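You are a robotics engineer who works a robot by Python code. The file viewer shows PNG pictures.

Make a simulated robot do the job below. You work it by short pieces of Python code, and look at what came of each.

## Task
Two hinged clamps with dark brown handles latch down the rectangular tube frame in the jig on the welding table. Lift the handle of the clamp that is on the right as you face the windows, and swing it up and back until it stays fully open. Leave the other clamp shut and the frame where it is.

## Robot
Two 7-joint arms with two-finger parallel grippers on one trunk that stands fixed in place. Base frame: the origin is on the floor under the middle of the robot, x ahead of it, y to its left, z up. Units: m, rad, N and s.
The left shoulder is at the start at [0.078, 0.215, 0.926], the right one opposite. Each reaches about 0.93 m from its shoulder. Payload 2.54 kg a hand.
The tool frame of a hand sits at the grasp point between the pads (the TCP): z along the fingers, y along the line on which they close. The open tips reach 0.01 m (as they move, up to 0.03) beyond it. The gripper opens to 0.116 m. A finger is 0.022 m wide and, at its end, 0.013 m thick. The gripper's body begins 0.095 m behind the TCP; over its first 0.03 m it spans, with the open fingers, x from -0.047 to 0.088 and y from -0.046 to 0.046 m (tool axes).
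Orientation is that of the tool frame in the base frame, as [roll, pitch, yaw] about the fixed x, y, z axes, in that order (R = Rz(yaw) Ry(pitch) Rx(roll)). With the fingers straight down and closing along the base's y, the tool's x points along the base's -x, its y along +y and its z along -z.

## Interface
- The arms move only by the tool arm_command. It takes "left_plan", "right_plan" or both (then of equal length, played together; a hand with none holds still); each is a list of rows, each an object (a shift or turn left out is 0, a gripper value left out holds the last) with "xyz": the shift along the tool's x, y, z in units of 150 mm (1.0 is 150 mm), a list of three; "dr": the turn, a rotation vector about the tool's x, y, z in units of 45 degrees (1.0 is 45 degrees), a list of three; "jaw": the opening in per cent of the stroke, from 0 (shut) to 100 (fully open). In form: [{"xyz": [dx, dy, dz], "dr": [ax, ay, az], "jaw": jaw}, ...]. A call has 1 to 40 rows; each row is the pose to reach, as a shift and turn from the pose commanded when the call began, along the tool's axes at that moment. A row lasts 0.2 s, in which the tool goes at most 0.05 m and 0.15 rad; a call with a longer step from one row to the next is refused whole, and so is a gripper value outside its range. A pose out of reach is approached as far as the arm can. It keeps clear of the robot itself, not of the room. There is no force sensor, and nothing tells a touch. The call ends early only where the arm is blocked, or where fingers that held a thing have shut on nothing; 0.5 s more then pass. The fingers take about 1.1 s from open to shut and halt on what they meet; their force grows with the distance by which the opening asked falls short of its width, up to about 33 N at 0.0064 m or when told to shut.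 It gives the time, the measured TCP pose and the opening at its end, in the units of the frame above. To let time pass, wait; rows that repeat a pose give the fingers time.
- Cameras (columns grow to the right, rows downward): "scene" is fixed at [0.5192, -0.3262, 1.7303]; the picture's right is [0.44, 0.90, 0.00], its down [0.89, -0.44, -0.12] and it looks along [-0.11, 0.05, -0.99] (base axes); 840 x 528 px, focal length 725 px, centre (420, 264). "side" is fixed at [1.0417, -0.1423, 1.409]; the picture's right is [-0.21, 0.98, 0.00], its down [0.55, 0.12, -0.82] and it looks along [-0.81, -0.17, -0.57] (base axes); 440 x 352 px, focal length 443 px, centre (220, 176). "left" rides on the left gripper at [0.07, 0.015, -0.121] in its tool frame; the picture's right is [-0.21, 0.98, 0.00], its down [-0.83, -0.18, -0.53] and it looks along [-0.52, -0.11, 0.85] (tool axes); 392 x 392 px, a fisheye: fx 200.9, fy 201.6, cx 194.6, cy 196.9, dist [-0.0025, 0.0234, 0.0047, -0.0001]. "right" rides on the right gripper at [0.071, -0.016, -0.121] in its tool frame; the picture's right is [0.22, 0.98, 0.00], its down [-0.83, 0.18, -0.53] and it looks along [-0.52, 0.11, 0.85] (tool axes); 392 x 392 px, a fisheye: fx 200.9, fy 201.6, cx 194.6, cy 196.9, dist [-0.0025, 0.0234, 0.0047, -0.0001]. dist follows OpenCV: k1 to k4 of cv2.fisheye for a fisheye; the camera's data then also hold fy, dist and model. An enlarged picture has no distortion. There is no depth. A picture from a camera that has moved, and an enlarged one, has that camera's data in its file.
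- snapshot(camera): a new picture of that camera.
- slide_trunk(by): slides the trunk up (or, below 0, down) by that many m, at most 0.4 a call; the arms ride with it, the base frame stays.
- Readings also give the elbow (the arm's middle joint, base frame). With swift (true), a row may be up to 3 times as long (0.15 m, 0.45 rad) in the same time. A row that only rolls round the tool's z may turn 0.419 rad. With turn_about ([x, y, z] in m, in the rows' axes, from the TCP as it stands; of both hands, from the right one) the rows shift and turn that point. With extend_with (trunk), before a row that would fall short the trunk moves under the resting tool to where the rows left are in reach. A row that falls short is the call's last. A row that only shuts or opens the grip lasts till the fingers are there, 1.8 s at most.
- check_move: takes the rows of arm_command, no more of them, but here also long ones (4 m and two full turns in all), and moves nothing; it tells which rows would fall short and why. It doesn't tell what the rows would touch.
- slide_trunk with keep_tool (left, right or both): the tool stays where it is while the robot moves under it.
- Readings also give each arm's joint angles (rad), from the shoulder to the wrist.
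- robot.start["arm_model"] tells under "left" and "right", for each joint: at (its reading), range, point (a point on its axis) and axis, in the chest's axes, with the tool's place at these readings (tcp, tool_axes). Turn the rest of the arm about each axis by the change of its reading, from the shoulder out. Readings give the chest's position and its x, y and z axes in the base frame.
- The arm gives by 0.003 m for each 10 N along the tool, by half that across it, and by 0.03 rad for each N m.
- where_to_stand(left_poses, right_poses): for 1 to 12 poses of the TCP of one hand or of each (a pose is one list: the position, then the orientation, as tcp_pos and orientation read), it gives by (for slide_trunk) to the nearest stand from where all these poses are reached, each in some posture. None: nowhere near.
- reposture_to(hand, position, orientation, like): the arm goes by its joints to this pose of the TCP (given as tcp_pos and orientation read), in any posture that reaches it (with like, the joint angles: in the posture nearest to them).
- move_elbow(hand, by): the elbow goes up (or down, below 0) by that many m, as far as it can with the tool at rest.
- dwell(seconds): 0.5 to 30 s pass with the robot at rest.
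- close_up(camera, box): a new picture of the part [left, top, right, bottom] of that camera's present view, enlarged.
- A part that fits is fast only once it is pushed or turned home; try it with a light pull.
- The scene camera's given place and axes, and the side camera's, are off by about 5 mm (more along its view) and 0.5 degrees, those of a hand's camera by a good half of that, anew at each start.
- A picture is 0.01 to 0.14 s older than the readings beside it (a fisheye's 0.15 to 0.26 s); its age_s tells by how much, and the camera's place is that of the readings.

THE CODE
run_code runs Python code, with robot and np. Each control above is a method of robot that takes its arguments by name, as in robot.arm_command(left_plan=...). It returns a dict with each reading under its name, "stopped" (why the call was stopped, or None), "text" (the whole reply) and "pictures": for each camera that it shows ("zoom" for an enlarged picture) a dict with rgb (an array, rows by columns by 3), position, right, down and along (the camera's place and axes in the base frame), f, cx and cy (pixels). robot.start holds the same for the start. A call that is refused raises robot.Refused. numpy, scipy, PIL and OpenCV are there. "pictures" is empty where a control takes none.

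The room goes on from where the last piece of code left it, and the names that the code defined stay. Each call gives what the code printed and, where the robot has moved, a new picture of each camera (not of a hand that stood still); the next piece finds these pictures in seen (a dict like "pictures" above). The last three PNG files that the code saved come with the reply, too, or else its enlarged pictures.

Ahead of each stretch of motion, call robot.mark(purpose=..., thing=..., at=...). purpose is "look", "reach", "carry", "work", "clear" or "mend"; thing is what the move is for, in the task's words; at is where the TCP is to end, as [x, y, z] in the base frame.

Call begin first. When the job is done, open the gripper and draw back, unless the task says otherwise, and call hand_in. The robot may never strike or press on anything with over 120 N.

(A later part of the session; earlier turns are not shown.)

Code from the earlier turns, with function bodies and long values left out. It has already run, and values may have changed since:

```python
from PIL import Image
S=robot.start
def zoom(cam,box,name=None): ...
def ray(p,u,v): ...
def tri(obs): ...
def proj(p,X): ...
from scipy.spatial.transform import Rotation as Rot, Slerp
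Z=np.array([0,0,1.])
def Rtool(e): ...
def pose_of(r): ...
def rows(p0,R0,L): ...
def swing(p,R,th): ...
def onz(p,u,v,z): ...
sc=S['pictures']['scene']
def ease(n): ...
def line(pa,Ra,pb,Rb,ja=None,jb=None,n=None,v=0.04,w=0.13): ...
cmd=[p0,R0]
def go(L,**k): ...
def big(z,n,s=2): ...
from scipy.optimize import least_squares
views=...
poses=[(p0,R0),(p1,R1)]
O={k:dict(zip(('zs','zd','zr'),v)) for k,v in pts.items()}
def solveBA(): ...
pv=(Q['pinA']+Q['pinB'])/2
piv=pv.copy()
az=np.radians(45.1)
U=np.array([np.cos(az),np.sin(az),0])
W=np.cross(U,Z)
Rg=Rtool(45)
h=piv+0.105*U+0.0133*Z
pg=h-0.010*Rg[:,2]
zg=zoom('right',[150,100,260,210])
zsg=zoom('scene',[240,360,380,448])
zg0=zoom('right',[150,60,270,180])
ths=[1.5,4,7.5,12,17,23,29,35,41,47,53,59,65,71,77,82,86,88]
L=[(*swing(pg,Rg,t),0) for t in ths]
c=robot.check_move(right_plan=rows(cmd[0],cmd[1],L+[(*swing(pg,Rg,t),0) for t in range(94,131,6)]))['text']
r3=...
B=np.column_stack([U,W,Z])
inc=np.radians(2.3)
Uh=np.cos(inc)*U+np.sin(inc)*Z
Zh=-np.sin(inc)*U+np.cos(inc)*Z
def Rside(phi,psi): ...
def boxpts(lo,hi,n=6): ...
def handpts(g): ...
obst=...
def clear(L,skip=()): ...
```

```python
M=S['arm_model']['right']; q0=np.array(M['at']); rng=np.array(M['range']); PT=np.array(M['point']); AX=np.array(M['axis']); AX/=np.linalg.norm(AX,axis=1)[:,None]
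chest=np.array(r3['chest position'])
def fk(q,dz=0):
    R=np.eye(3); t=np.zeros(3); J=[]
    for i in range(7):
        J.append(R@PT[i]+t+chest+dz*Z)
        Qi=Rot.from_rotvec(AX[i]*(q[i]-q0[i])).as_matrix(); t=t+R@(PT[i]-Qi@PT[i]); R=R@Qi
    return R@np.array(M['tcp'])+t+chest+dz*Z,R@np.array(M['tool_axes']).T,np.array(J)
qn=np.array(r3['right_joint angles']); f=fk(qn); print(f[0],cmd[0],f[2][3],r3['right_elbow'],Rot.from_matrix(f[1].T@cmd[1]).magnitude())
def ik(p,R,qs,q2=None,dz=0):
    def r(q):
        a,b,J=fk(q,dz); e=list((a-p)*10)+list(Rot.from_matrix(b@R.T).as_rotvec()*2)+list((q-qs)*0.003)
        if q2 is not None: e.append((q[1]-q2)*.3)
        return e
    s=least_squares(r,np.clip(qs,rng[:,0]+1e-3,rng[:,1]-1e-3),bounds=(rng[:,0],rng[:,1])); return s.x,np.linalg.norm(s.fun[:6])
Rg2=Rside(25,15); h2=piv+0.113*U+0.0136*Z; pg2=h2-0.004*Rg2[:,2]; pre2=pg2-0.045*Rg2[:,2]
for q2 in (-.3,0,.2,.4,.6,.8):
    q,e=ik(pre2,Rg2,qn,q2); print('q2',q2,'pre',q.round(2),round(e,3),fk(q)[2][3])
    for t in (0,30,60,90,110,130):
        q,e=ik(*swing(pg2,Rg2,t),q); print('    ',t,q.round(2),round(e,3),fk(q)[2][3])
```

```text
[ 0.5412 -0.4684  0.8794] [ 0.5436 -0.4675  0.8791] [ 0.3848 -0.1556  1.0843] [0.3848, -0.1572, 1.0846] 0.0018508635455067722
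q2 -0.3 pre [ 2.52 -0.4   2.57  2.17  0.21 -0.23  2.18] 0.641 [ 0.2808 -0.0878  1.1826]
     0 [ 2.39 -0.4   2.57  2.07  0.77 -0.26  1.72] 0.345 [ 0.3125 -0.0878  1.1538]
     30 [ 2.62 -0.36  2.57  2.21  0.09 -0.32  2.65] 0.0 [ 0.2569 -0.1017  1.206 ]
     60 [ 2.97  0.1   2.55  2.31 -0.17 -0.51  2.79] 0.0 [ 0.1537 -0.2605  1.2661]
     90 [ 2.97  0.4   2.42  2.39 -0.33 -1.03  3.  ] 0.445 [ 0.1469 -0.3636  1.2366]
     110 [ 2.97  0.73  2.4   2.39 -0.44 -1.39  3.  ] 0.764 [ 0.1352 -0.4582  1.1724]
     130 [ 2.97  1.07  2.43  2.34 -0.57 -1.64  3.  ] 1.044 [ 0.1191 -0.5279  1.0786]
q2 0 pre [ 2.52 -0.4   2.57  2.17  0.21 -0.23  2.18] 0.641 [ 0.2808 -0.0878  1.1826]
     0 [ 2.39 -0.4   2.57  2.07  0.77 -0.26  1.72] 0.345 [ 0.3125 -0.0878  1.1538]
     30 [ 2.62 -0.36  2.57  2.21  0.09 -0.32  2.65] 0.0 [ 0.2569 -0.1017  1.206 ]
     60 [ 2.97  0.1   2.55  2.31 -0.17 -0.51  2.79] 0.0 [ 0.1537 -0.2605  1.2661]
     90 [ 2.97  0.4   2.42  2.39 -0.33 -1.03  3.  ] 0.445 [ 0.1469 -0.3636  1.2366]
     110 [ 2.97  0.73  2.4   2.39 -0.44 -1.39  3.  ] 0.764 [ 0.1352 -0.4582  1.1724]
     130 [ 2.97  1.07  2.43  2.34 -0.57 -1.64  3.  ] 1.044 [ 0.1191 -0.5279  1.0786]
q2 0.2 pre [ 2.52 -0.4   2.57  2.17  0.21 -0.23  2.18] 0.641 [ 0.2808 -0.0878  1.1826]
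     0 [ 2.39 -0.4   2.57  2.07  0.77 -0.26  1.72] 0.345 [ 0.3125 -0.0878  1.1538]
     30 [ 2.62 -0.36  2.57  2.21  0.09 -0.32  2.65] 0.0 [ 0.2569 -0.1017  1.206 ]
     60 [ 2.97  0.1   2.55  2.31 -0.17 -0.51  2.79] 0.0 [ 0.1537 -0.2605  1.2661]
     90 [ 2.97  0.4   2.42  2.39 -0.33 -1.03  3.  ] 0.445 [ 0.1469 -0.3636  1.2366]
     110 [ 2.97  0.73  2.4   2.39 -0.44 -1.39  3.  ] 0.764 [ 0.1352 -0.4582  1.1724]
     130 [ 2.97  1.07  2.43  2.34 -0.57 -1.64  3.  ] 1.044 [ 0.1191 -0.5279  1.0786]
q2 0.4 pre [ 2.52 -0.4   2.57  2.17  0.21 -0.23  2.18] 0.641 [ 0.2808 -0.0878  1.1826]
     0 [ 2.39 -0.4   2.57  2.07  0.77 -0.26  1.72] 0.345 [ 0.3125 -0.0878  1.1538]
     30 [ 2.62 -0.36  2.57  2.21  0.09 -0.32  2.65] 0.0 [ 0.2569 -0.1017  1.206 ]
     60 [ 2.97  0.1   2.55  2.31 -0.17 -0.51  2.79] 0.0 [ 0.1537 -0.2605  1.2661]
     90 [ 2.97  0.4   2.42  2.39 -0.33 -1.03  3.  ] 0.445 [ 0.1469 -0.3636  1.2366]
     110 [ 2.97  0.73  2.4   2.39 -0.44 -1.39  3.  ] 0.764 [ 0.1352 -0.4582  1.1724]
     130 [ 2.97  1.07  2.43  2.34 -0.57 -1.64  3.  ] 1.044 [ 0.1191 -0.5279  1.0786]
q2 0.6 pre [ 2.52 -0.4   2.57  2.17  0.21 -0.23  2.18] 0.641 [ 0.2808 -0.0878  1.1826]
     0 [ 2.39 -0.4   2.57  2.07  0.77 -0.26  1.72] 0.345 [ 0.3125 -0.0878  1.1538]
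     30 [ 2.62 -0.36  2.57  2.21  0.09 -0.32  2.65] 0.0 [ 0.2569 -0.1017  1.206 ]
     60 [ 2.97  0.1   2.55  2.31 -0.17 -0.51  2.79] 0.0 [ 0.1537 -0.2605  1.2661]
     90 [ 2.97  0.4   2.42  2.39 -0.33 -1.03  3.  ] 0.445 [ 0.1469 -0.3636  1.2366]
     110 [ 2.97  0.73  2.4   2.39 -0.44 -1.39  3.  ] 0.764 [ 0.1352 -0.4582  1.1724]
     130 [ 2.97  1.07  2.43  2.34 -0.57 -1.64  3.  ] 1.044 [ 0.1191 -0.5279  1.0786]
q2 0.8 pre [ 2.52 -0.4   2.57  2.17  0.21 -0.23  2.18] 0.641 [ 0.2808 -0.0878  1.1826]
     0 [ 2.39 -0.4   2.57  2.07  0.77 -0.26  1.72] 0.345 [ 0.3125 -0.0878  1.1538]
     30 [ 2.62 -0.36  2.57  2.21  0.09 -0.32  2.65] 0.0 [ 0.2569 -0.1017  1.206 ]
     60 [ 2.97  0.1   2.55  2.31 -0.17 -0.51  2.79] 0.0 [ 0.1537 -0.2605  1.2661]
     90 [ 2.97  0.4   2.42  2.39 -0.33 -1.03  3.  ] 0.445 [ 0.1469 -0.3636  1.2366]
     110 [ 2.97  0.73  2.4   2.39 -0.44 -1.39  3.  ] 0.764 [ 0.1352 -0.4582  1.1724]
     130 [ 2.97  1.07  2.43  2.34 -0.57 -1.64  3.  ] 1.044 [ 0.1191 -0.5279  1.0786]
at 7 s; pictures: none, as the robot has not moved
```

```python
import time
def rotm(a,t):
    K=np.array([[0,-a[2],a[1]],[a[2],0,-a[0]],[-a[1],a[0],0]]); return np.eye(3)+np.sin(t)*K+(1-np.cos(t))*K@K
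TCP0=np.array(M['tcp']); RT0=np.array(M['tool_axes']).T
def fkj(q,dz=0):
    R=np.eye(3); t=chest+dz*Z; J=[];A=[]
    for i in range(7):
        J.append(R@PT[i]+t); A.append(R@AX[i]); Qi=rotm(AX[i],q[i]-q0[i]); t=t+R@(PT[i]-Qi@PT[i]); R=R@Qi
    p=R@TCP0+t; J=np.array(J);A=np.array(A)
    return p,R@RT0,J,np.vstack([np.cross(A,p-J).T,A.T*0.3])
def ikn(p,R,q,dz=0,centre=0.0,it=60):
    q=q.copy()
    for k in range(it):
        a,b,J,Jc=fkj(q,dz); e=np.r_[p-a,0.3*Rot.from_matrix(R@b.T).as_rotvec()]
        if np.linalg.norm(e)<2e-4 and (centre==0 or k>8): break
        Ji=Jc.T@np.linalg.inv(Jc@Jc.T+1e-4*np.eye(6)); dq=Ji@e
        if centre and k<8:
            g=np.exp(-(q-rng[:,0])/.2)-np.exp(-(rng[:,1]-q)/.2); dq+=centre*(np.eye(7)-Ji@Jc)@g
        dq*=min(1,.4/np.abs(dq).max()); q=np.clip(q+dq,rng[:,0],rng[:,1])
    return q,np.linalg.norm(e)
rs=np.random.RandomState(0)
for t in (0,60,115):
    p,R=swing(pg2,Rg2,t); sols=[]
    for k in range(80):
        q,e=ikn(p,R,rs.uniform(rng[:,0],rng[:,1]))
        if e<1e-3 and all(np.abs(q-s).max()>.3 for s in sols): sols.append(q)
    print('theta',t)
    for q in sorted(sols,key=lambda q:fkj(q)[2][3][2]): 
        el=fkj(q)[2][3]; print('  ',q.round(2),el.round(3),'w',round((el-piv)@W,3))
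```

```text
theta 0
   [ 0.53 -0.06  0.16  2.07 -0.9  -1.56 -1.28] [ 0.27  -0.198  0.635] w -0.384
   [0.51 0.19 0.01 2.07 2.4  1.75 2.03] [ 0.261 -0.282  0.637] w -0.332
   [ 0.51  0.28 -0.04  2.07 -0.68 -1.81 -1.04] [ 0.259 -0.309  0.642] w -0.315
   [ 0.63 -0.39  0.4   2.07  2.07  1.26  1.66] [ 0.284 -0.089  0.673] w -0.452
   [ 0.54  0.52 -0.21  2.07  2.67  1.94  2.32] [ 0.252 -0.384  0.674] w -0.267
   [ 0.63 -0.4   0.41  2.07 -1.07 -1.25 -1.49] [ 0.284 -0.085  0.676] w -0.454
   [ 0.57  0.6  -0.27  2.07 -0.39 -1.98 -0.73] [ 0.25  -0.408  0.691] w -0.251
   [ 1.21  1.1  -1.19  2.07  0.3  -2.01 -0.01] [ 0.245 -0.517  0.872] w -0.177
   [ 1.53  1.12 -1.57  2.07 -2.69  1.95 -3.  ] [ 0.246 -0.521  0.921] w -0.173
   [-1.15  2.08  1.03  2.07  0.64 -1.84  0.34] [ 0.25  -0.512  0.993] w -0.177
   [ 2.06  1.04 -2.2   2.07 -2.47  1.81 -2.77] [ 0.251 -0.508  1.006] w -0.179
   [ 2.3   0.9  -2.52  2.07  0.81 -1.68  0.52] [ 0.256 -0.482  1.065] w -0.194
   [ 2.33  0.87 -2.57  2.07 -2.31  1.65 -2.6 ] [ 0.257 -0.476  1.075] w -0.197
   [-0.72  2.38  0.43  2.07  0.91 -1.55  0.63] [ 0.262 -0.449  1.111] w -0.213
theta 60
   [ 0.67  0.24  0.53  2.31 -0.03 -1.86 -0.65] [ 0.3   -0.307  0.673] w -0.286
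   [ 0.52  0.5   0.44  2.31  0.18 -1.84 -0.34] [ 0.244 -0.39   0.674] w -0.268
   [ 0.43  0.67  0.4   2.31 -2.83  1.79  3.  ] [ 0.205 -0.439  0.691] w -0.26
   [ 0.88 -0.06  0.68  2.31  2.86  1.81  2.12] [ 0.356 -0.207  0.715] w -0.317
   [ 0.23  1.    0.39  2.31  0.51 -1.65  0.2 ] [ 0.136 -0.514  0.754] w -0.257
   [ 1.12 -0.3   0.89  2.31 -0.48 -1.68 -1.35] [ 0.388 -0.127  0.791] w -0.352
   [ 1.28 -0.4   1.03  2.31  2.58  1.58  1.63] [ 0.395 -0.094  0.842] w -0.37
   [ 2.93  1.82 -2.52  2.31  0.65 -1.44  0.5 ] [ 0.078 -0.557  0.851] w -0.268
   [ 2.71  1.76 -2.34  2.31 -2.46  1.39 -2.58] [ 0.068 -0.561  0.874] w -0.272
   [-0.47  1.39  0.83  2.31  0.68 -1.39  0.57] [ 0.067 -0.561  0.877] w -0.272
   [-1.15  1.44  1.45  2.31  0.71 -1.31  0.67] [ 0.054 -0.564  0.914] w -0.28
   [-1.15  1.44  1.45  2.31 -2.43  1.31 -2.48] [ 0.054 -0.564  0.914] w -0.28
   [ 1.8   1.7  -1.51  2.31  0.71 -1.29  0.69] [ 0.051 -0.564  0.922] w -0.281
   [ 1.33  1.72 -1.08  2.31  0.73 -1.25  0.74] [ 0.045 -0.563  0.945] w -0.286
   [ 1.33  1.72 -1.07  2.31 -2.42  1.25 -2.4 ] [ 0.045 -0.563  0.945] w -0.286
   [ 0.61  1.91 -0.49  2.31  0.75 -1.08  0.94] [ 0.031 -0.548  1.024] w -0.307
   [ 0.54  1.95 -0.45  2.31 -2.39  1.04 -2.16] [ 0.03  -0.543  1.041] w -0.312
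   [ 2.55 -0.34  2.2   2.31 -0.69 -0.8  -2.55] [ 0.274 -0.113  1.198] w -0.442
   [ 0.1   2.57 -0.42  2.31  0.51 -0.62  1.73] [ 0.066 -0.412  1.216] w -0.378
   [ 0.1   2.57 -0.42  2.31 -2.63  0.62 -1.41] [ 0.066 -0.412  1.216] w -0.378
   [ 2.76 -0.16  2.38  2.31  2.61  0.64  0.24] [ 0.22  -0.172  1.244] w -0.438
   [ 2.9   0.01  2.5   2.31  2.83  0.54 -0.14] [ 0.175 -0.23   1.263] w -0.429
   [ 2.9   0.01  2.5   2.31 -0.31 -0.54  3.  ] [ 0.175 -0.231  1.263] w -0.429
theta 115
   [ 0.15  0.35  1.09  2.3   0.88 -1.29  0.09] [ 0.136 -0.352  0.61 ] w -0.371
   [ 0.09  0.38  1.08  2.3  -2.24  1.24 -3.  ] [ 0.114 -0.362  0.611] w -0.379
   [ 2.8   2.55 -2.07  2.3  -2.21  0.89 -2.7 ] [-0.007 -0.424  0.659] w -0.421
   [-0.35  0.6   1.07  2.3   0.93 -0.87  0.45] [-0.01  -0.426  0.662] w -0.422
   [ 0.72  0.11  1.25  2.3   0.65 -1.72 -0.35] [ 0.309 -0.273  0.671] w -0.305
   [ 2.74  2.52 -2.06  2.3   0.93 -0.83  0.5 ] [-0.022 -0.433  0.672] w -0.426
   [-0.9   0.8   1.21  2.3   0.74 -0.51  0.96] [-0.1   -0.478  0.779] w -0.449
   [ 2.17  2.32 -1.91  2.3   0.69 -0.48  1.04] [-0.106 -0.483  0.795] w -0.45
   [ 1.23  0.    1.48  2.3  -2.86  1.97  2.3 ] [ 0.408 -0.236  0.812] w -0.261
   [ 2.08  2.3  -1.88  2.3  -2.53  0.44 -1.99] [-0.113 -0.487  0.815] w -0.452
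   [-1.15  0.85  1.3   2.3   0.52 -0.4   1.29] [-0.118 -0.491  0.835] w -0.452
   [-1.15  0.85  1.3   2.3  -2.63  0.4  -1.85] [-0.117 -0.491  0.835] w -0.452
   [ 1.94  2.28 -1.82  2.3   0.45 -0.39  1.37] [-0.12  -0.493  0.847] w -0.453
   [ 1.81  2.26 -1.76  2.3  -2.86  0.36 -1.54] [-0.124 -0.497  0.875] w -0.452
   [ 1.64  2.24 -1.68  2.3   0.02 -0.34  1.92] [-0.125 -0.501  0.912] w -0.451
   [ 1.19  2.24 -1.46  2.3  -0.57 -0.42  2.68] [-0.11  -0.5    1.005] w -0.441
   [1.85 0.04 1.78 2.3  2.86 1.97 1.6 ] [ 0.413 -0.249  1.021] w -0.248
   [ 0.9   2.28 -1.33  2.3  -0.78 -0.54  3.  ] [-0.086 -0.493  1.063] w -0.429
   [ 0.78  2.3  -1.28  2.3   2.31  0.6  -0.03] [-0.073 -0.489  1.086] w -0.422
   [ 2.09  0.1   1.88  2.3  -0.47 -1.88 -1.79] [ 0.381 -0.27   1.093] w -0.255
   [ 0.56  2.35 -1.19  2.3  -0.9  -0.73 -3.  ] [-0.041 -0.476  1.128] w -0.408
   [2.37 0.21 1.98 2.3  2.49 1.72 1.09] [ 0.32  -0.305  1.163] w -0.274
   [-0.01  2.57 -1.07  2.3   2.22  1.13  0.52] [ 0.09  -0.42   1.211] w -0.356
   [-0.01  2.57 -1.07  2.3  -0.92 -1.13 -2.62] [ 0.09  -0.42   1.211] w -0.356
   [2.97 0.5  2.08 2.3  2.25 1.26 0.63] [ 0.139 -0.397  1.22 ] w -0.338
   [ 2.97  0.5   2.08  2.3  -0.89 -1.26 -2.51] [ 0.139 -0.397  1.22 ] w -0.338
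at 7 s; pictures: none, as the robot has not moved
```

```python
def Rdiag(beta,e,sgn):
    b,e=np.radians([beta,e]); hdir=np.cos(b)*U-np.sin(b)*W
    z=-(np.cos(e)*hdir+np.sin(e)*Z); y=sgn*(np.sin(e)*hdir-np.cos(e)*Z)
    return np.column_stack([np.cross(y,z),y,z])
def plan(beta,e,sgn,r=0.118,back=0.045):
    Rg2=Rdiag(beta,e,sgn); h2=piv+r*U+0.0138*Z; pg2=h2-0.008*Rg2[:,2]; pre2=pg2-back*Rg2[:,2]
    n=-sgn*Rg2[:,1]; lag=np.degrees(np.arctan2(-n@U,n@Z))-2.3
    def at(t):
        hh=swing(h2,Rg2,t)[0]; R=swing(h2,Rg2,max(0,t-lag))[1]; return hh-0.008*R[:,2],R
    return Rg2,pg2,pre2,at,lag
for sgn in (1,-1):
  for beta in (15,30,45,60):
    for e in (25,32):
        Rg2,pg2,pre2,at,lag=plan(beta,e,sgn)
        La=line(cmd[0],cmd[1],pre2,Rg2,20,36)+line(pre2,Rg2,pg2,Rg2,36,36,n=3)
        Ls=[(*at(t),0) for t in range(10,131,10)]
        print(sgn,beta,e,round(lag,1),len(La),robot.check_move(right_plan=rows(cmd[0],cmd[1],La+Ls))['text'][:260])
```

```text
1 15 25 21.9 19 every row is in reach
1 15 32 28.8 18 every row is in reach
1 30 25 19.7 17 right hand would fall short: row 8, 9, 10, 11, 12, 13, 14, 15, 16, 17, 18, 19, 20, 21, 22 (row 8: the arm would meet the robot's body; short by 0.008 m and 0.122 rad; another posture of the arm reaches the last pose; with extend_with the robot looks for a plac
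1 30 32 26.1 17 right hand would fall short: row 10, 11, 12, 13, 14, 15, 16, 17, 18, 19, 20, 21, 22 (row 10: the arm would meet the robot's body; short by 0.007 m and 0.105 rad; another posture of the arm reaches the last pose; with extend_with the robot looks for a place fro
1 45 25 15.9 16 right hand would fall short: row 8, 9, 10, 11, 12, 13, 14, 15, 16, 17, 18, 19, 20, 21 (row 8: the arm would meet the robot's body; short by 0.008 m and 0.122 rad; another posture of the arm reaches the last pose; with extend_with the robot looks for a place fr
1 45 32 21.5 15 right hand would fall short: row 8, 9, 10, 11, 12, 13, 14, 15, 16, 17, 18, 19 (row 8: the arm would meet the robot's body; short by 0.008 m and 0.122 rad; another posture of the arm reaches the last pose; with extend_with the robot looks for a place from which
1 60 25 10.8 15 right hand would fall short: row 7, 8, 9, 10, 11, 12, 13, 14, 15, 16, 17, 18, 19, 22, 23, 24, 25, 26, 27, 28 (row 7: the arm would meet the robot's body; short by 0.006 m and 0.087 rad; another posture of the arm reaches the last pose; with extend_with the rob
1 60 32 15.1 14 right hand would fall short: row 7, 8, 9, 10, 11, 12, 13, 14, 15, 16, 17 (row 7: the arm would meet the robot's body; short by 0.009 m and 0.122 rad; another posture of the arm reaches the last pose; with extend_with the robot looks for a place from which the 
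-1 15 25 21.9 23 right hand would fall short: row 26, 27, 28, 29, 30, 31, 32, 33, 34, 35, 36 (row 26: the arm would meet the other arm; short by 0.01 m and 0.07 rad; another posture of the arm reaches the last pose; with extend_with the robot looks for a place from which the r
-1 15 32 28.8 22 every row is in reach
-1 30 25 19.7 25 right hand would fall short: row 17, 18, 19, 20, 21, 22, 23, 24, 25, 26, 27, 28, 29, 30, 31, 32, 33, 34, 35, 36, 37, 38 (row 17: the arm would meet the other arm; short by 0.004 m and 0.105 rad; another posture of the arm reaches the last pose; with extend_wit
-1 30 32 26.1 24 right hand would fall short: row 15, 16, 17, 18, 19, 20, 21, 22, 23, 24, 25, 26, 27, 28, 29, 30, 31, 32, 33, 34, 35, 36, 37 (row 15: the arm would meet the other arm; short by 0.005 m and 0.122 rad; another posture of the arm reaches the last pose; with extend
-1 45 25 15.9 27 right hand would fall short: row 12, 13, 14, 15, 16, 17, 18, 19, 20, 21, 22, 23, 24, 25, 26, 27, 28, 29, 30, 31, 32, 33, 34, 35, 36, 37, 38, 39, 40 (row 12: the arm would meet the other arm; short by 0.003 m and 0.07 rad; another posture of the arm reaches the
-1 45 32 21.5 26 every row is in reach
Traceback (most recent call last):
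  File "code15", line 18, in <module>
    print(sgn,beta,e,round(lag,1),len(La),robot.check_move(right_plan=rows(cmd[0],cmd[1],La+Ls))['text'][:260])
                                          ~~~~~~~~~~~~~~~~^^^^^^^^^^^^^^^^^^^^^^^^^^^^^^^^^^^^^^
Refused: the rows must be a list of 1 to 40 entries
at 7 s; pictures: scene, side
```

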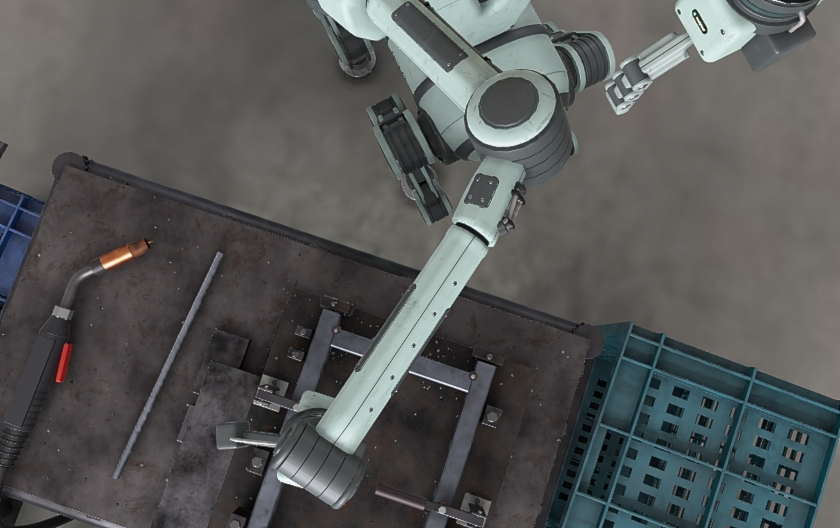

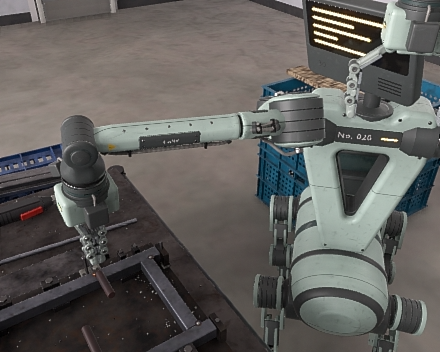

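```python
Rg2=Rdiag(15,25,1); h2=piv+0.114*U+0.0137*Z; zc=0.015
pg2=h2-zc*Rg2[:,2]; pre2=pg2-0.05*Rg2[:,2]; lag=21.9
def at(t):
    hh=swing(h2,Rg2,t)[0]; R=swing(h2,Rg2,t-lag*np.tanh(t/lag))[1]; return hh-zc*R[:,2],R
La=line(cmd[0],cmd[1],pre2,Rg2,14,40)
s=ease(len(La)); La=[(p+0.012*np.sin(np.pi*k)*(U+Z),R,j) for (p,R,j),k in zip(La,s)]
Lb=line(pre2,Rg2,pg2,Rg2,40,40,n=3)
Ls=[(*at(t),0) for t in range(10,131,10)]
c=robot.check_move(right_plan=rows(cmd[0],cmd[1],La+Lb+Ls))['text']; print(c)
ca=clear(La); print(ca); print(clear(Lb)); print(clear(Ls,('handle',)))
if c.startswith('every row') and min(v[0] for v in ca.values())>0.01:
    robot.mark(purpose='mend',thing='handle of the right clamp (slipped from the pinch; grip anew with a finger under it)',at=pg2.tolist())
    r4=go(La)
    za=zoom('right',[130,90,270,230]); big(za,'z1.png',3)
```

```text
every row is in reach
{'handle': (0.0157, 'f1', 10), 'rail': (0.0702, 'f1', 0), 'cross': (0.0491, 'f1', 15), 'rail2': (0.0335, 'f1', 15), 'posts': (0.0716, 'f1', 0), 'stop1': (0.1065, 'f1', 3), 'stop2': (0.0378, 'body', 15), 'post3': (0.0332, 'f1', 15), 'table': (0.0422, 'f1', 15), 'plates': (0.1274, 'f1', 0), 'cheek': (0.0755, 'f-1', 0), 'other': (0.05, 'body', 15)}
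{'handle': (0.0035, 'f1', 1), 'rail': (0.0513, 'f1', 2), 'cross': (0.0317, 'body', 2), 'rail2': (0.0317, 'body', 2), 'posts': (0.0792, 'f-1', 2), 'stop1': (0.115, 'f1', 2), 'stop2': (0.025, 'body', 1), 'post3': (0.0314, 'body', 1), 'table': (0.0211, 'f1', 2), 'plates': (0.1275, 'f-1', 2), 'cheek': (0.0819, 'f-1', 2), 'other': (0.0348, 'body', 2)}
{'rail': (0.0522, 'f1', 0), 'cross': (0.0524, 'body', 0), 'rail2': (0.0527, 'body', 0), 'posts': (0.0815, 'f1', 0), 'stop1': (0.114, 'f1', 0), 'stop2': (0.0455, 'body', 0), 'post3': (0.0523, 'body', 0), 'table': (0.0552, 'f1', 0), 'plates': (0.0911, 'f-1', 12), 'cheek': (0.086, 'f-1', 0), 'other': (0.039, 'body', 0)}
stopped None t 10.7 p [ 0.5969 -0.3949  0.8406] err(tool) [-0.0006 -0.0016  0.0012] rot err [ 0.0051  0.0002 -0.001 ] gap 0.0464 q [1.194, -0.314, 0.621, 1.004, 1.152, 1.897, 2.834] chest [0.0473, -0.0, 0.9269]
at 11 s; pictures: scene, right, side, z1.png
```

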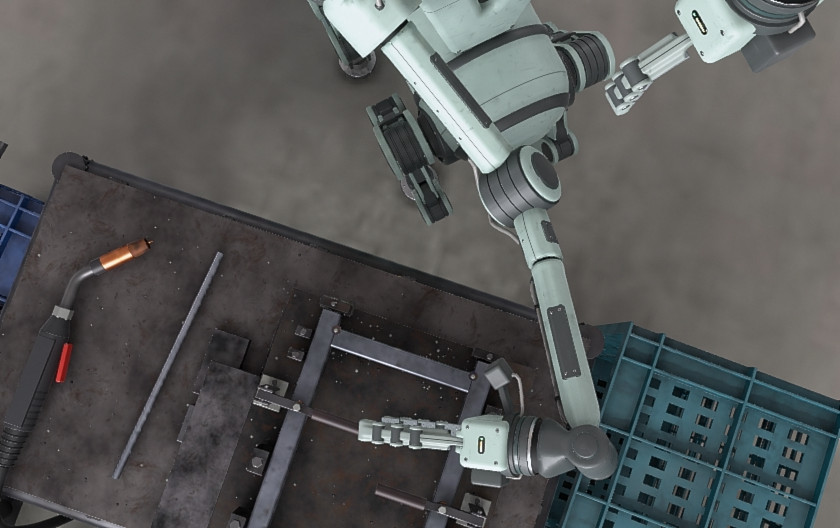

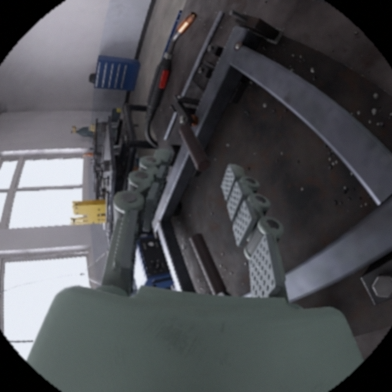

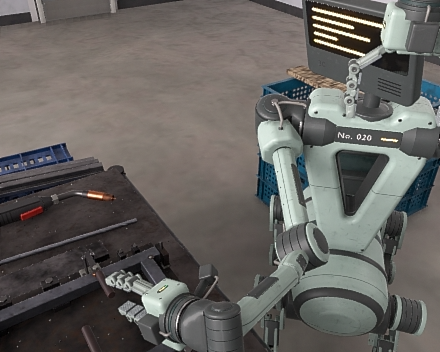

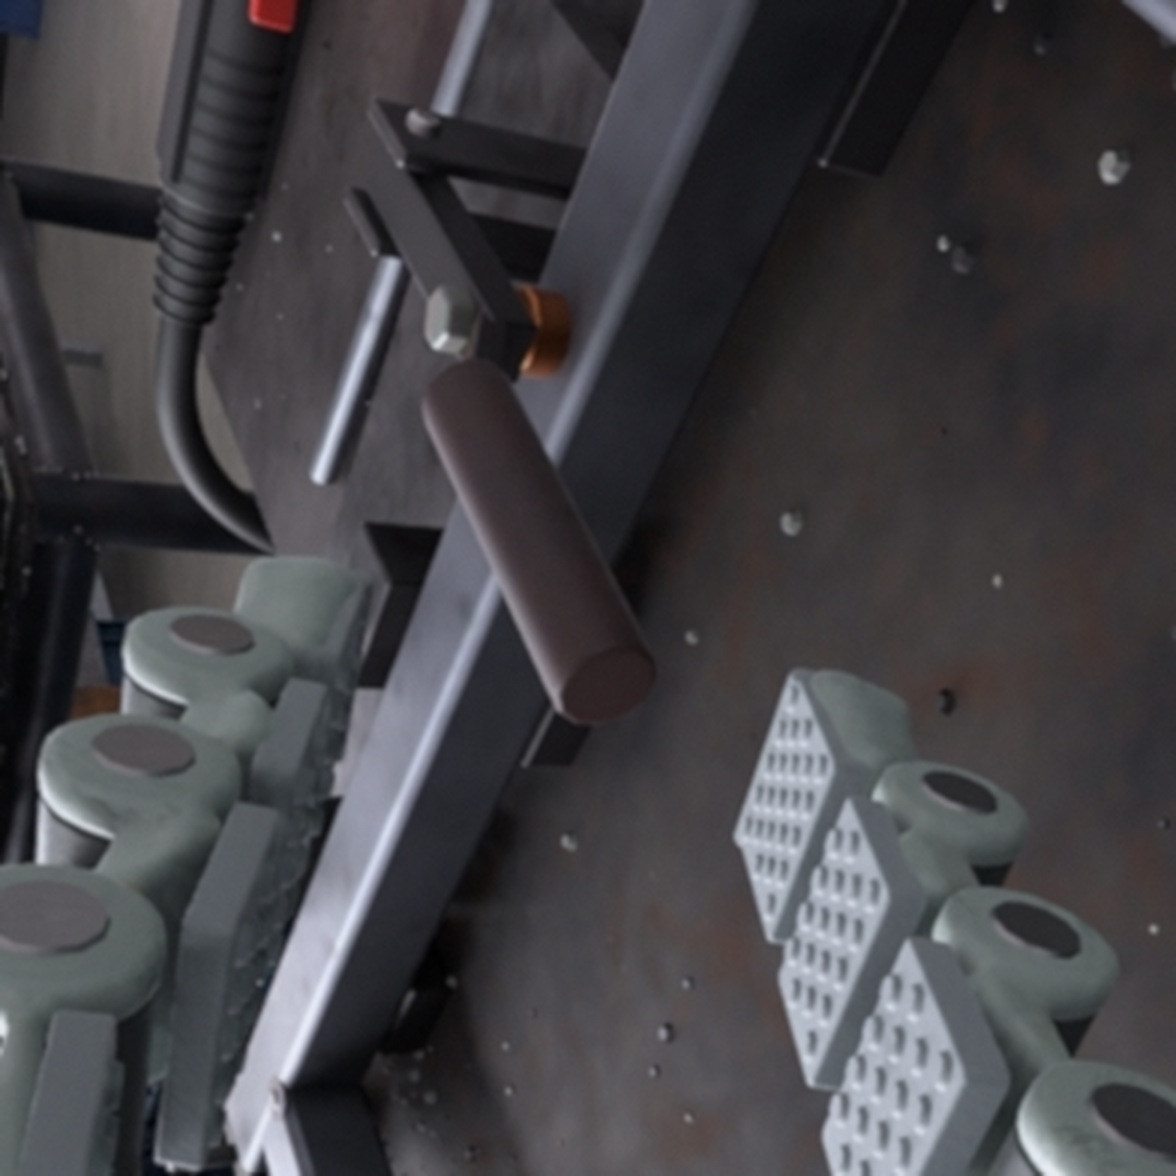

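```python
print(r4['right_elbow'], B.T@(np.array(r4['right_elbow'])-piv))
for uv in [(100,165),(330,238),(520,305),(590,325),(603,345)]: print(B.T@(onz(sc,*uv,0.745)-piv))
poses.append(pose_of(r4)); views['za']=(za,3,'hand',2)
O['tip']['za']=(606,686);O['pinA']['za']=(420,120);O['bolt']['za']=(439,318);O['spat2']['za']=(962,258);O['s2b']['za']=(943,243);O['s5']['za']=(791,522);O['s6']['za']=(997,580)
Q,cam,ff=solveBA()
pv=(Q['pinA']+Q['pinB'])/2; print('piv',pv,'shift',B.T@(pv-piv),'tip',B.T@(Q['tip']-piv))
q=np.array(r4['right_joint angles'])
for t in [0,5,10,20,30,40,50,60,70,80,90,100,110,120]:
    q,e=ikn(*at(t),q); J=fkj(q)[2]; print(t,q.round(2),round(e,4),B.T@(J[3]-piv),B.T@(J[5]-piv))
```

```text
[0.3982, -0.1196, 0.8188] [ 0.2241 -0.3493  0.0203]
[-0.3409 -0.2194 -0.0535]
[-0.0034 -0.2248 -0.0535]
[ 0.272  -0.2205 -0.0535]
[ 0.3701 -0.2249 -0.0535]
[ 0.3946 -0.2048 -0.0535]
cost 38.003448011445535 270 5.21187678379918
{'scene': array([ 0.0001, -0.0042, -0.0062,  0.0066, -0.0069, -0.0035]), 'side': array([0.0018, 0.0009, 0.002 , 0.    , 0.0061, 0.0039]), 'hand': array([-0.0041, -0.0045, -0.001 , -0.0028, -0.0004, -0.0092])} [ 0.0119  0.0723 -0.0161  0.0367  0.0018] [[-0.0002  0.0001 -0.     -0.      0.0002 -0.0004]
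 [-0.0005  0.      0.0002 -0.0011  0.0002 -0.0006]
 [ 0.0026 -0.0001 -0.0001  0.0008  0.0001  0.0023]] [0.0021 0.0019 0.003 ]
piv [ 0.4873 -0.5239  0.7994] shift [ 0.0006 -0.0008  0.0009] tip [ 0.1305 -0.0007  0.0144]
0 [ 1.12 -0.29  0.64  1.13  1.18  1.81  2.79] 0.0001 [ 0.2137 -0.3526 -0.0048] [ 0.3328 -0.0586  0.1194]
5 [ 1.13 -0.29  0.64  1.13  1.17  1.81  2.77] 0.0001 [ 0.2146 -0.3511 -0.0008] [ 0.331  -0.0587  0.1295]
10 [ 1.15 -0.29  0.64  1.15  1.17  1.81  2.75] 0.0001 [ 0.2158 -0.3496  0.0037] [ 0.3275 -0.0587  0.1413]
20 [ 1.19 -0.29  0.65  1.19  1.19  1.81  2.7 ] 0.0 [ 0.2192 -0.3462  0.0166] [ 0.313  -0.0586  0.1732]
30 [ 1.25 -0.29  0.68  1.26  1.23  1.81  2.65] 0.0 [ 0.2232 -0.3417  0.0351] [ 0.2872 -0.0586  0.2135]
40 [ 1.32 -0.29  0.72  1.33  1.3   1.82  2.59] 0.0 [ 0.2256 -0.3349  0.0578] [ 0.2504 -0.0586  0.2556]
50 [ 1.39 -0.27  0.77  1.4   1.36  1.83  2.53] 0.0 [ 0.2249 -0.3256  0.0829] [ 0.2045 -0.0586  0.2936]
60 [ 1.48 -0.23  0.83  1.47  1.44  1.86  2.47] 0.0 [ 0.2201 -0.3138  0.1091] [ 0.1515 -0.0586  0.3241]
70 [ 1.55 -0.19  0.9   1.53  1.51  1.89  2.41] 0.0 [ 0.2108 -0.2998  0.1354] [ 0.0933 -0.0586  0.3454]
80 [ 1.63 -0.13  0.97  1.57  1.57  1.93  2.35] 0.0 [ 0.1964 -0.2841  0.1608] [ 0.0321 -0.0586  0.3563]
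90 [ 1.7  -0.06  1.05  1.61  1.64  1.97  2.3 ] 0.0 [ 0.177  -0.2673  0.1844] [-0.0302 -0.0586  0.3565]
100 [1.78 0.02 1.14 1.64 1.69 2.01 2.24] 0.0002 [ 0.1532 -0.2514  0.2081] [-0.0916 -0.0586  0.3458]
110 [1.88 0.1  1.27 1.65 1.69 2.01 2.19] 0.0002 [ 0.125  -0.2402  0.2392] [-0.1502 -0.0586  0.3247]
120 [1.98 0.19 1.39 1.64 1.69 2.01 2.14] 0.0002 [ 0.0893 -0.2291  0.2656] [-0.2043 -0.0586  0.2937]
at 11 s; pictures: none, as the robot has not moved
```

```python
robot.mark(purpose='reach',thing='handle of the right clamp',at=pg2.tolist())
r5=go(line(cmd[0],cmd[1],pg2,Rg2,40,40,n=3)+[(pg2,Rg2,0)])
print(r5['right_elbow'])
zb=zoom('right',[130,90,270,230]); big(zb,'z1.png',3)
zb2=zoom('side',[60,240,160,320]); big(zb2,'z2.png',3)
```

```text
stopped None t 12.5 p [ 0.5722 -0.4341  0.8208] err(tool) [ 0.0013 -0.0031  0.0016] rot err [ 0.0311 -0.0023 -0.0054] gap 0.0247 q [1.107, -0.293, 0.63, 1.133, 1.157, 1.801, 2.779] chest [0.0471, 0.0002, 0.927]
[0.3878, -0.1253, 0.7898]
at 13 s; pictures: scene, right, side, z1.png, z2.png
```

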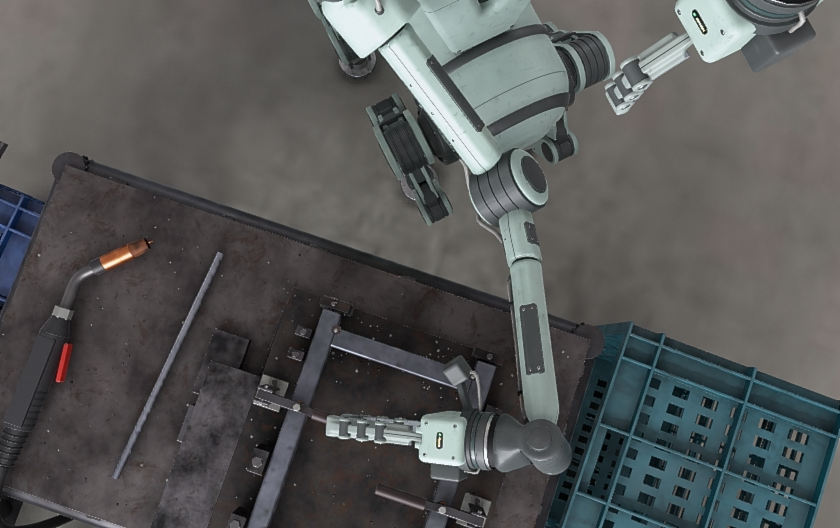

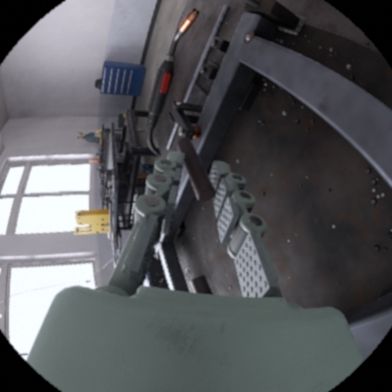

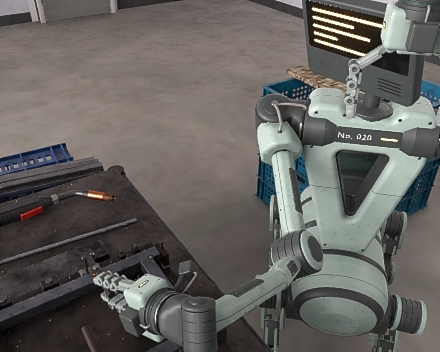

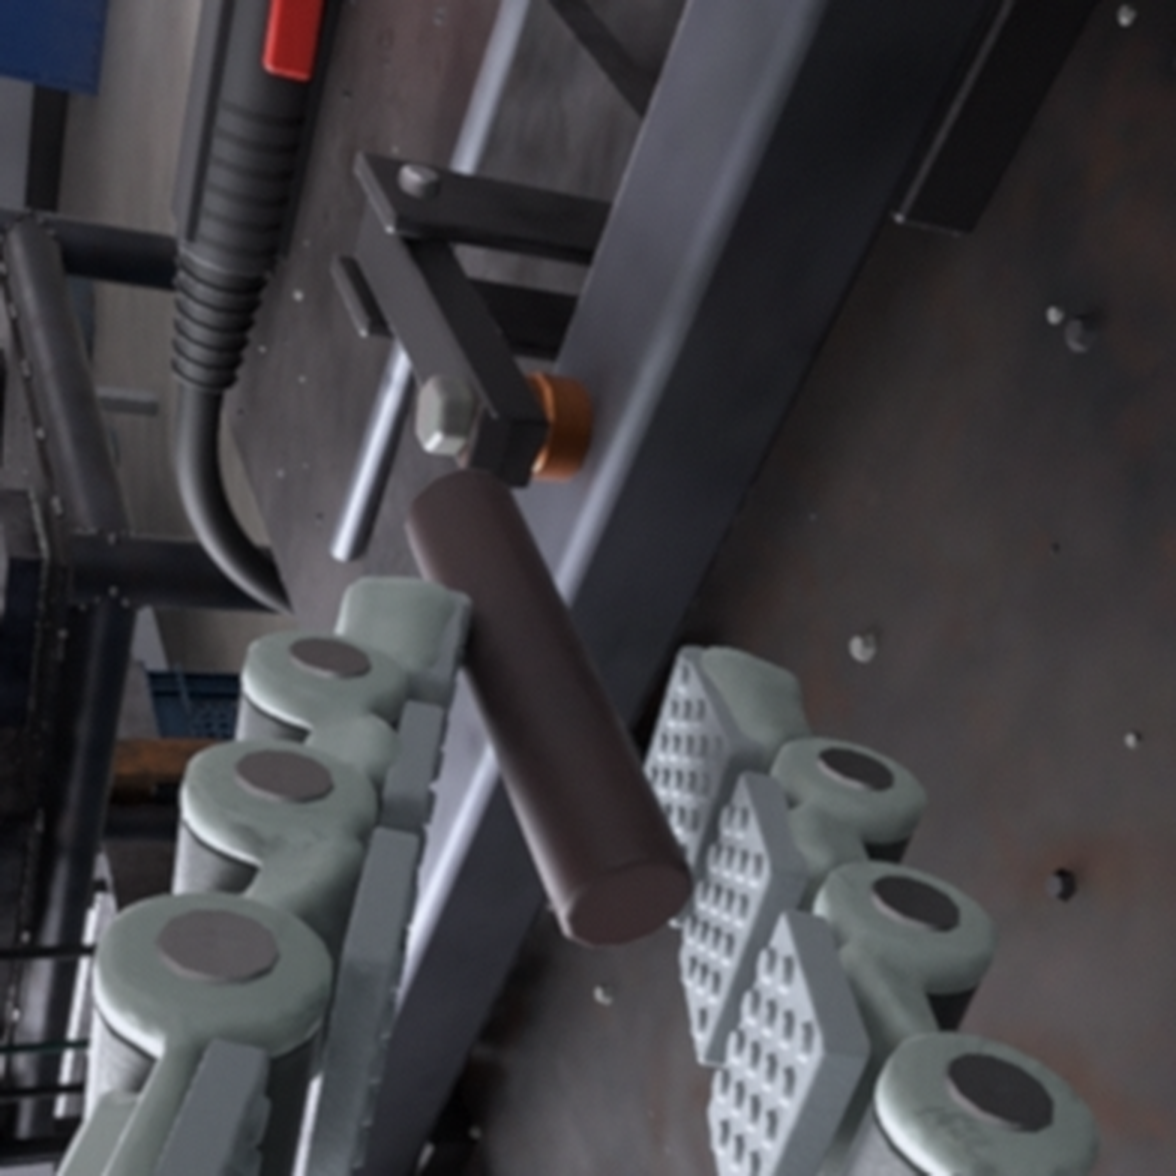

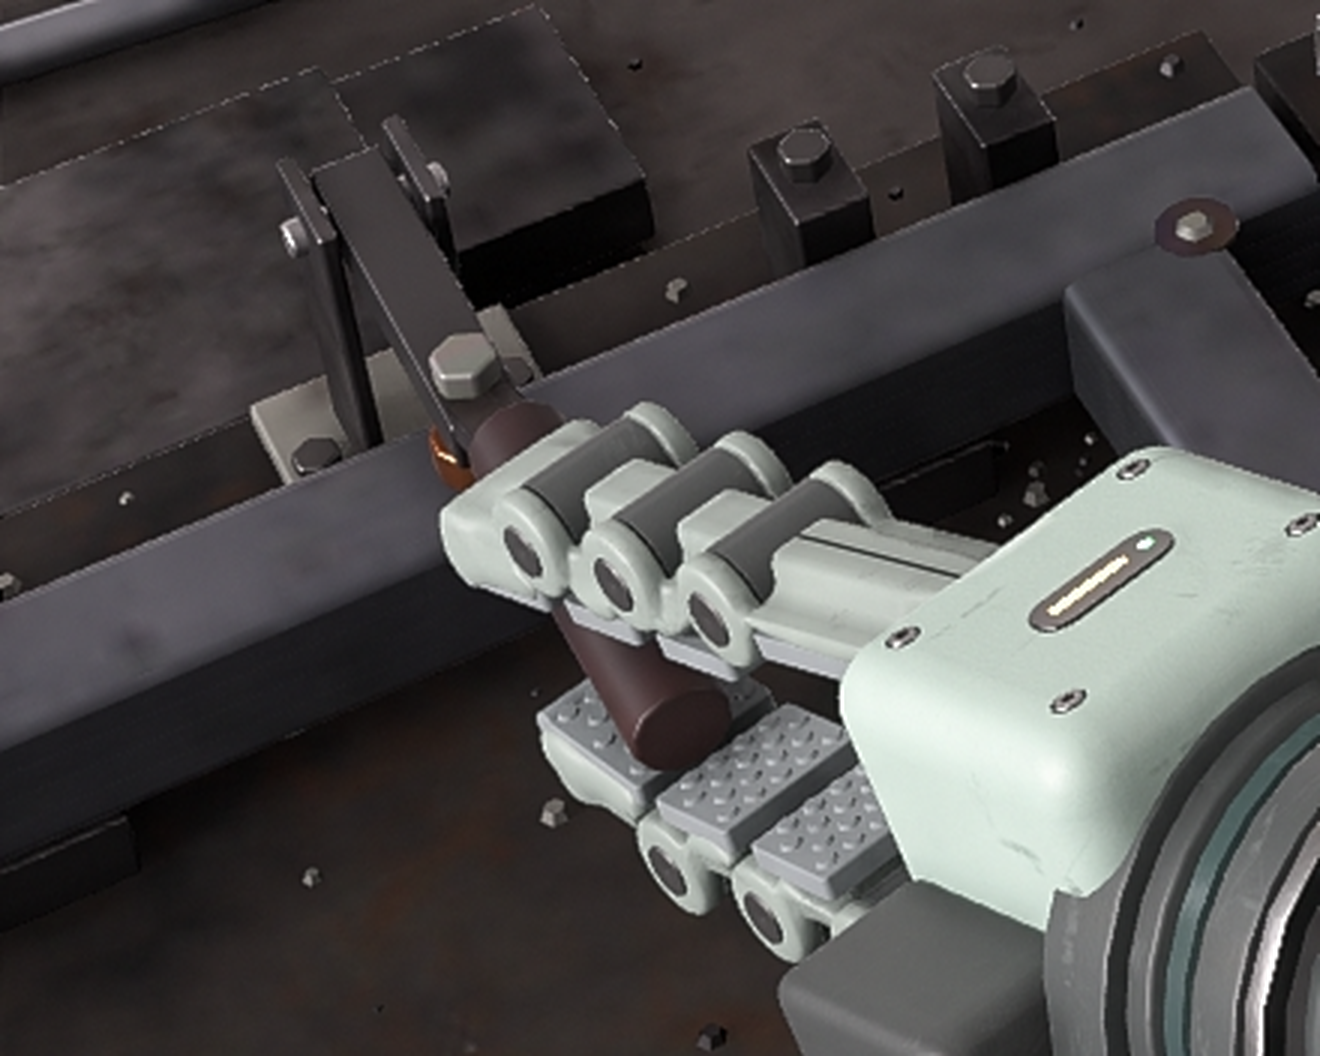

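```python
robot.mark(purpose='work',thing='handle of the right clamp',at=at(6)[0].tolist())
r6=go([(*at(t),0) for t in (1.5,3,4.5,6)])
zb=zoom('right',[130,90,270,230]); big(zb,'z1.png',3)
zb2=zoom('side',[60,240,160,320]); big(zb2,'z2.png',3)
```

```text
stopped None t 13.5 p [ 0.5723 -0.4342  0.821 ] err(tool) [0.0005 0.0083 0.0044] rot err [ 0.0276  0.0066 -0.0153] gap 0.0251 q [1.11, -0.293, 0.63, 1.133, 1.155, 1.81, 2.766] chest [0.0481, -0.0003, 0.9271]
at 14 s; pictures: scene, side, z1.png, z2.png
```

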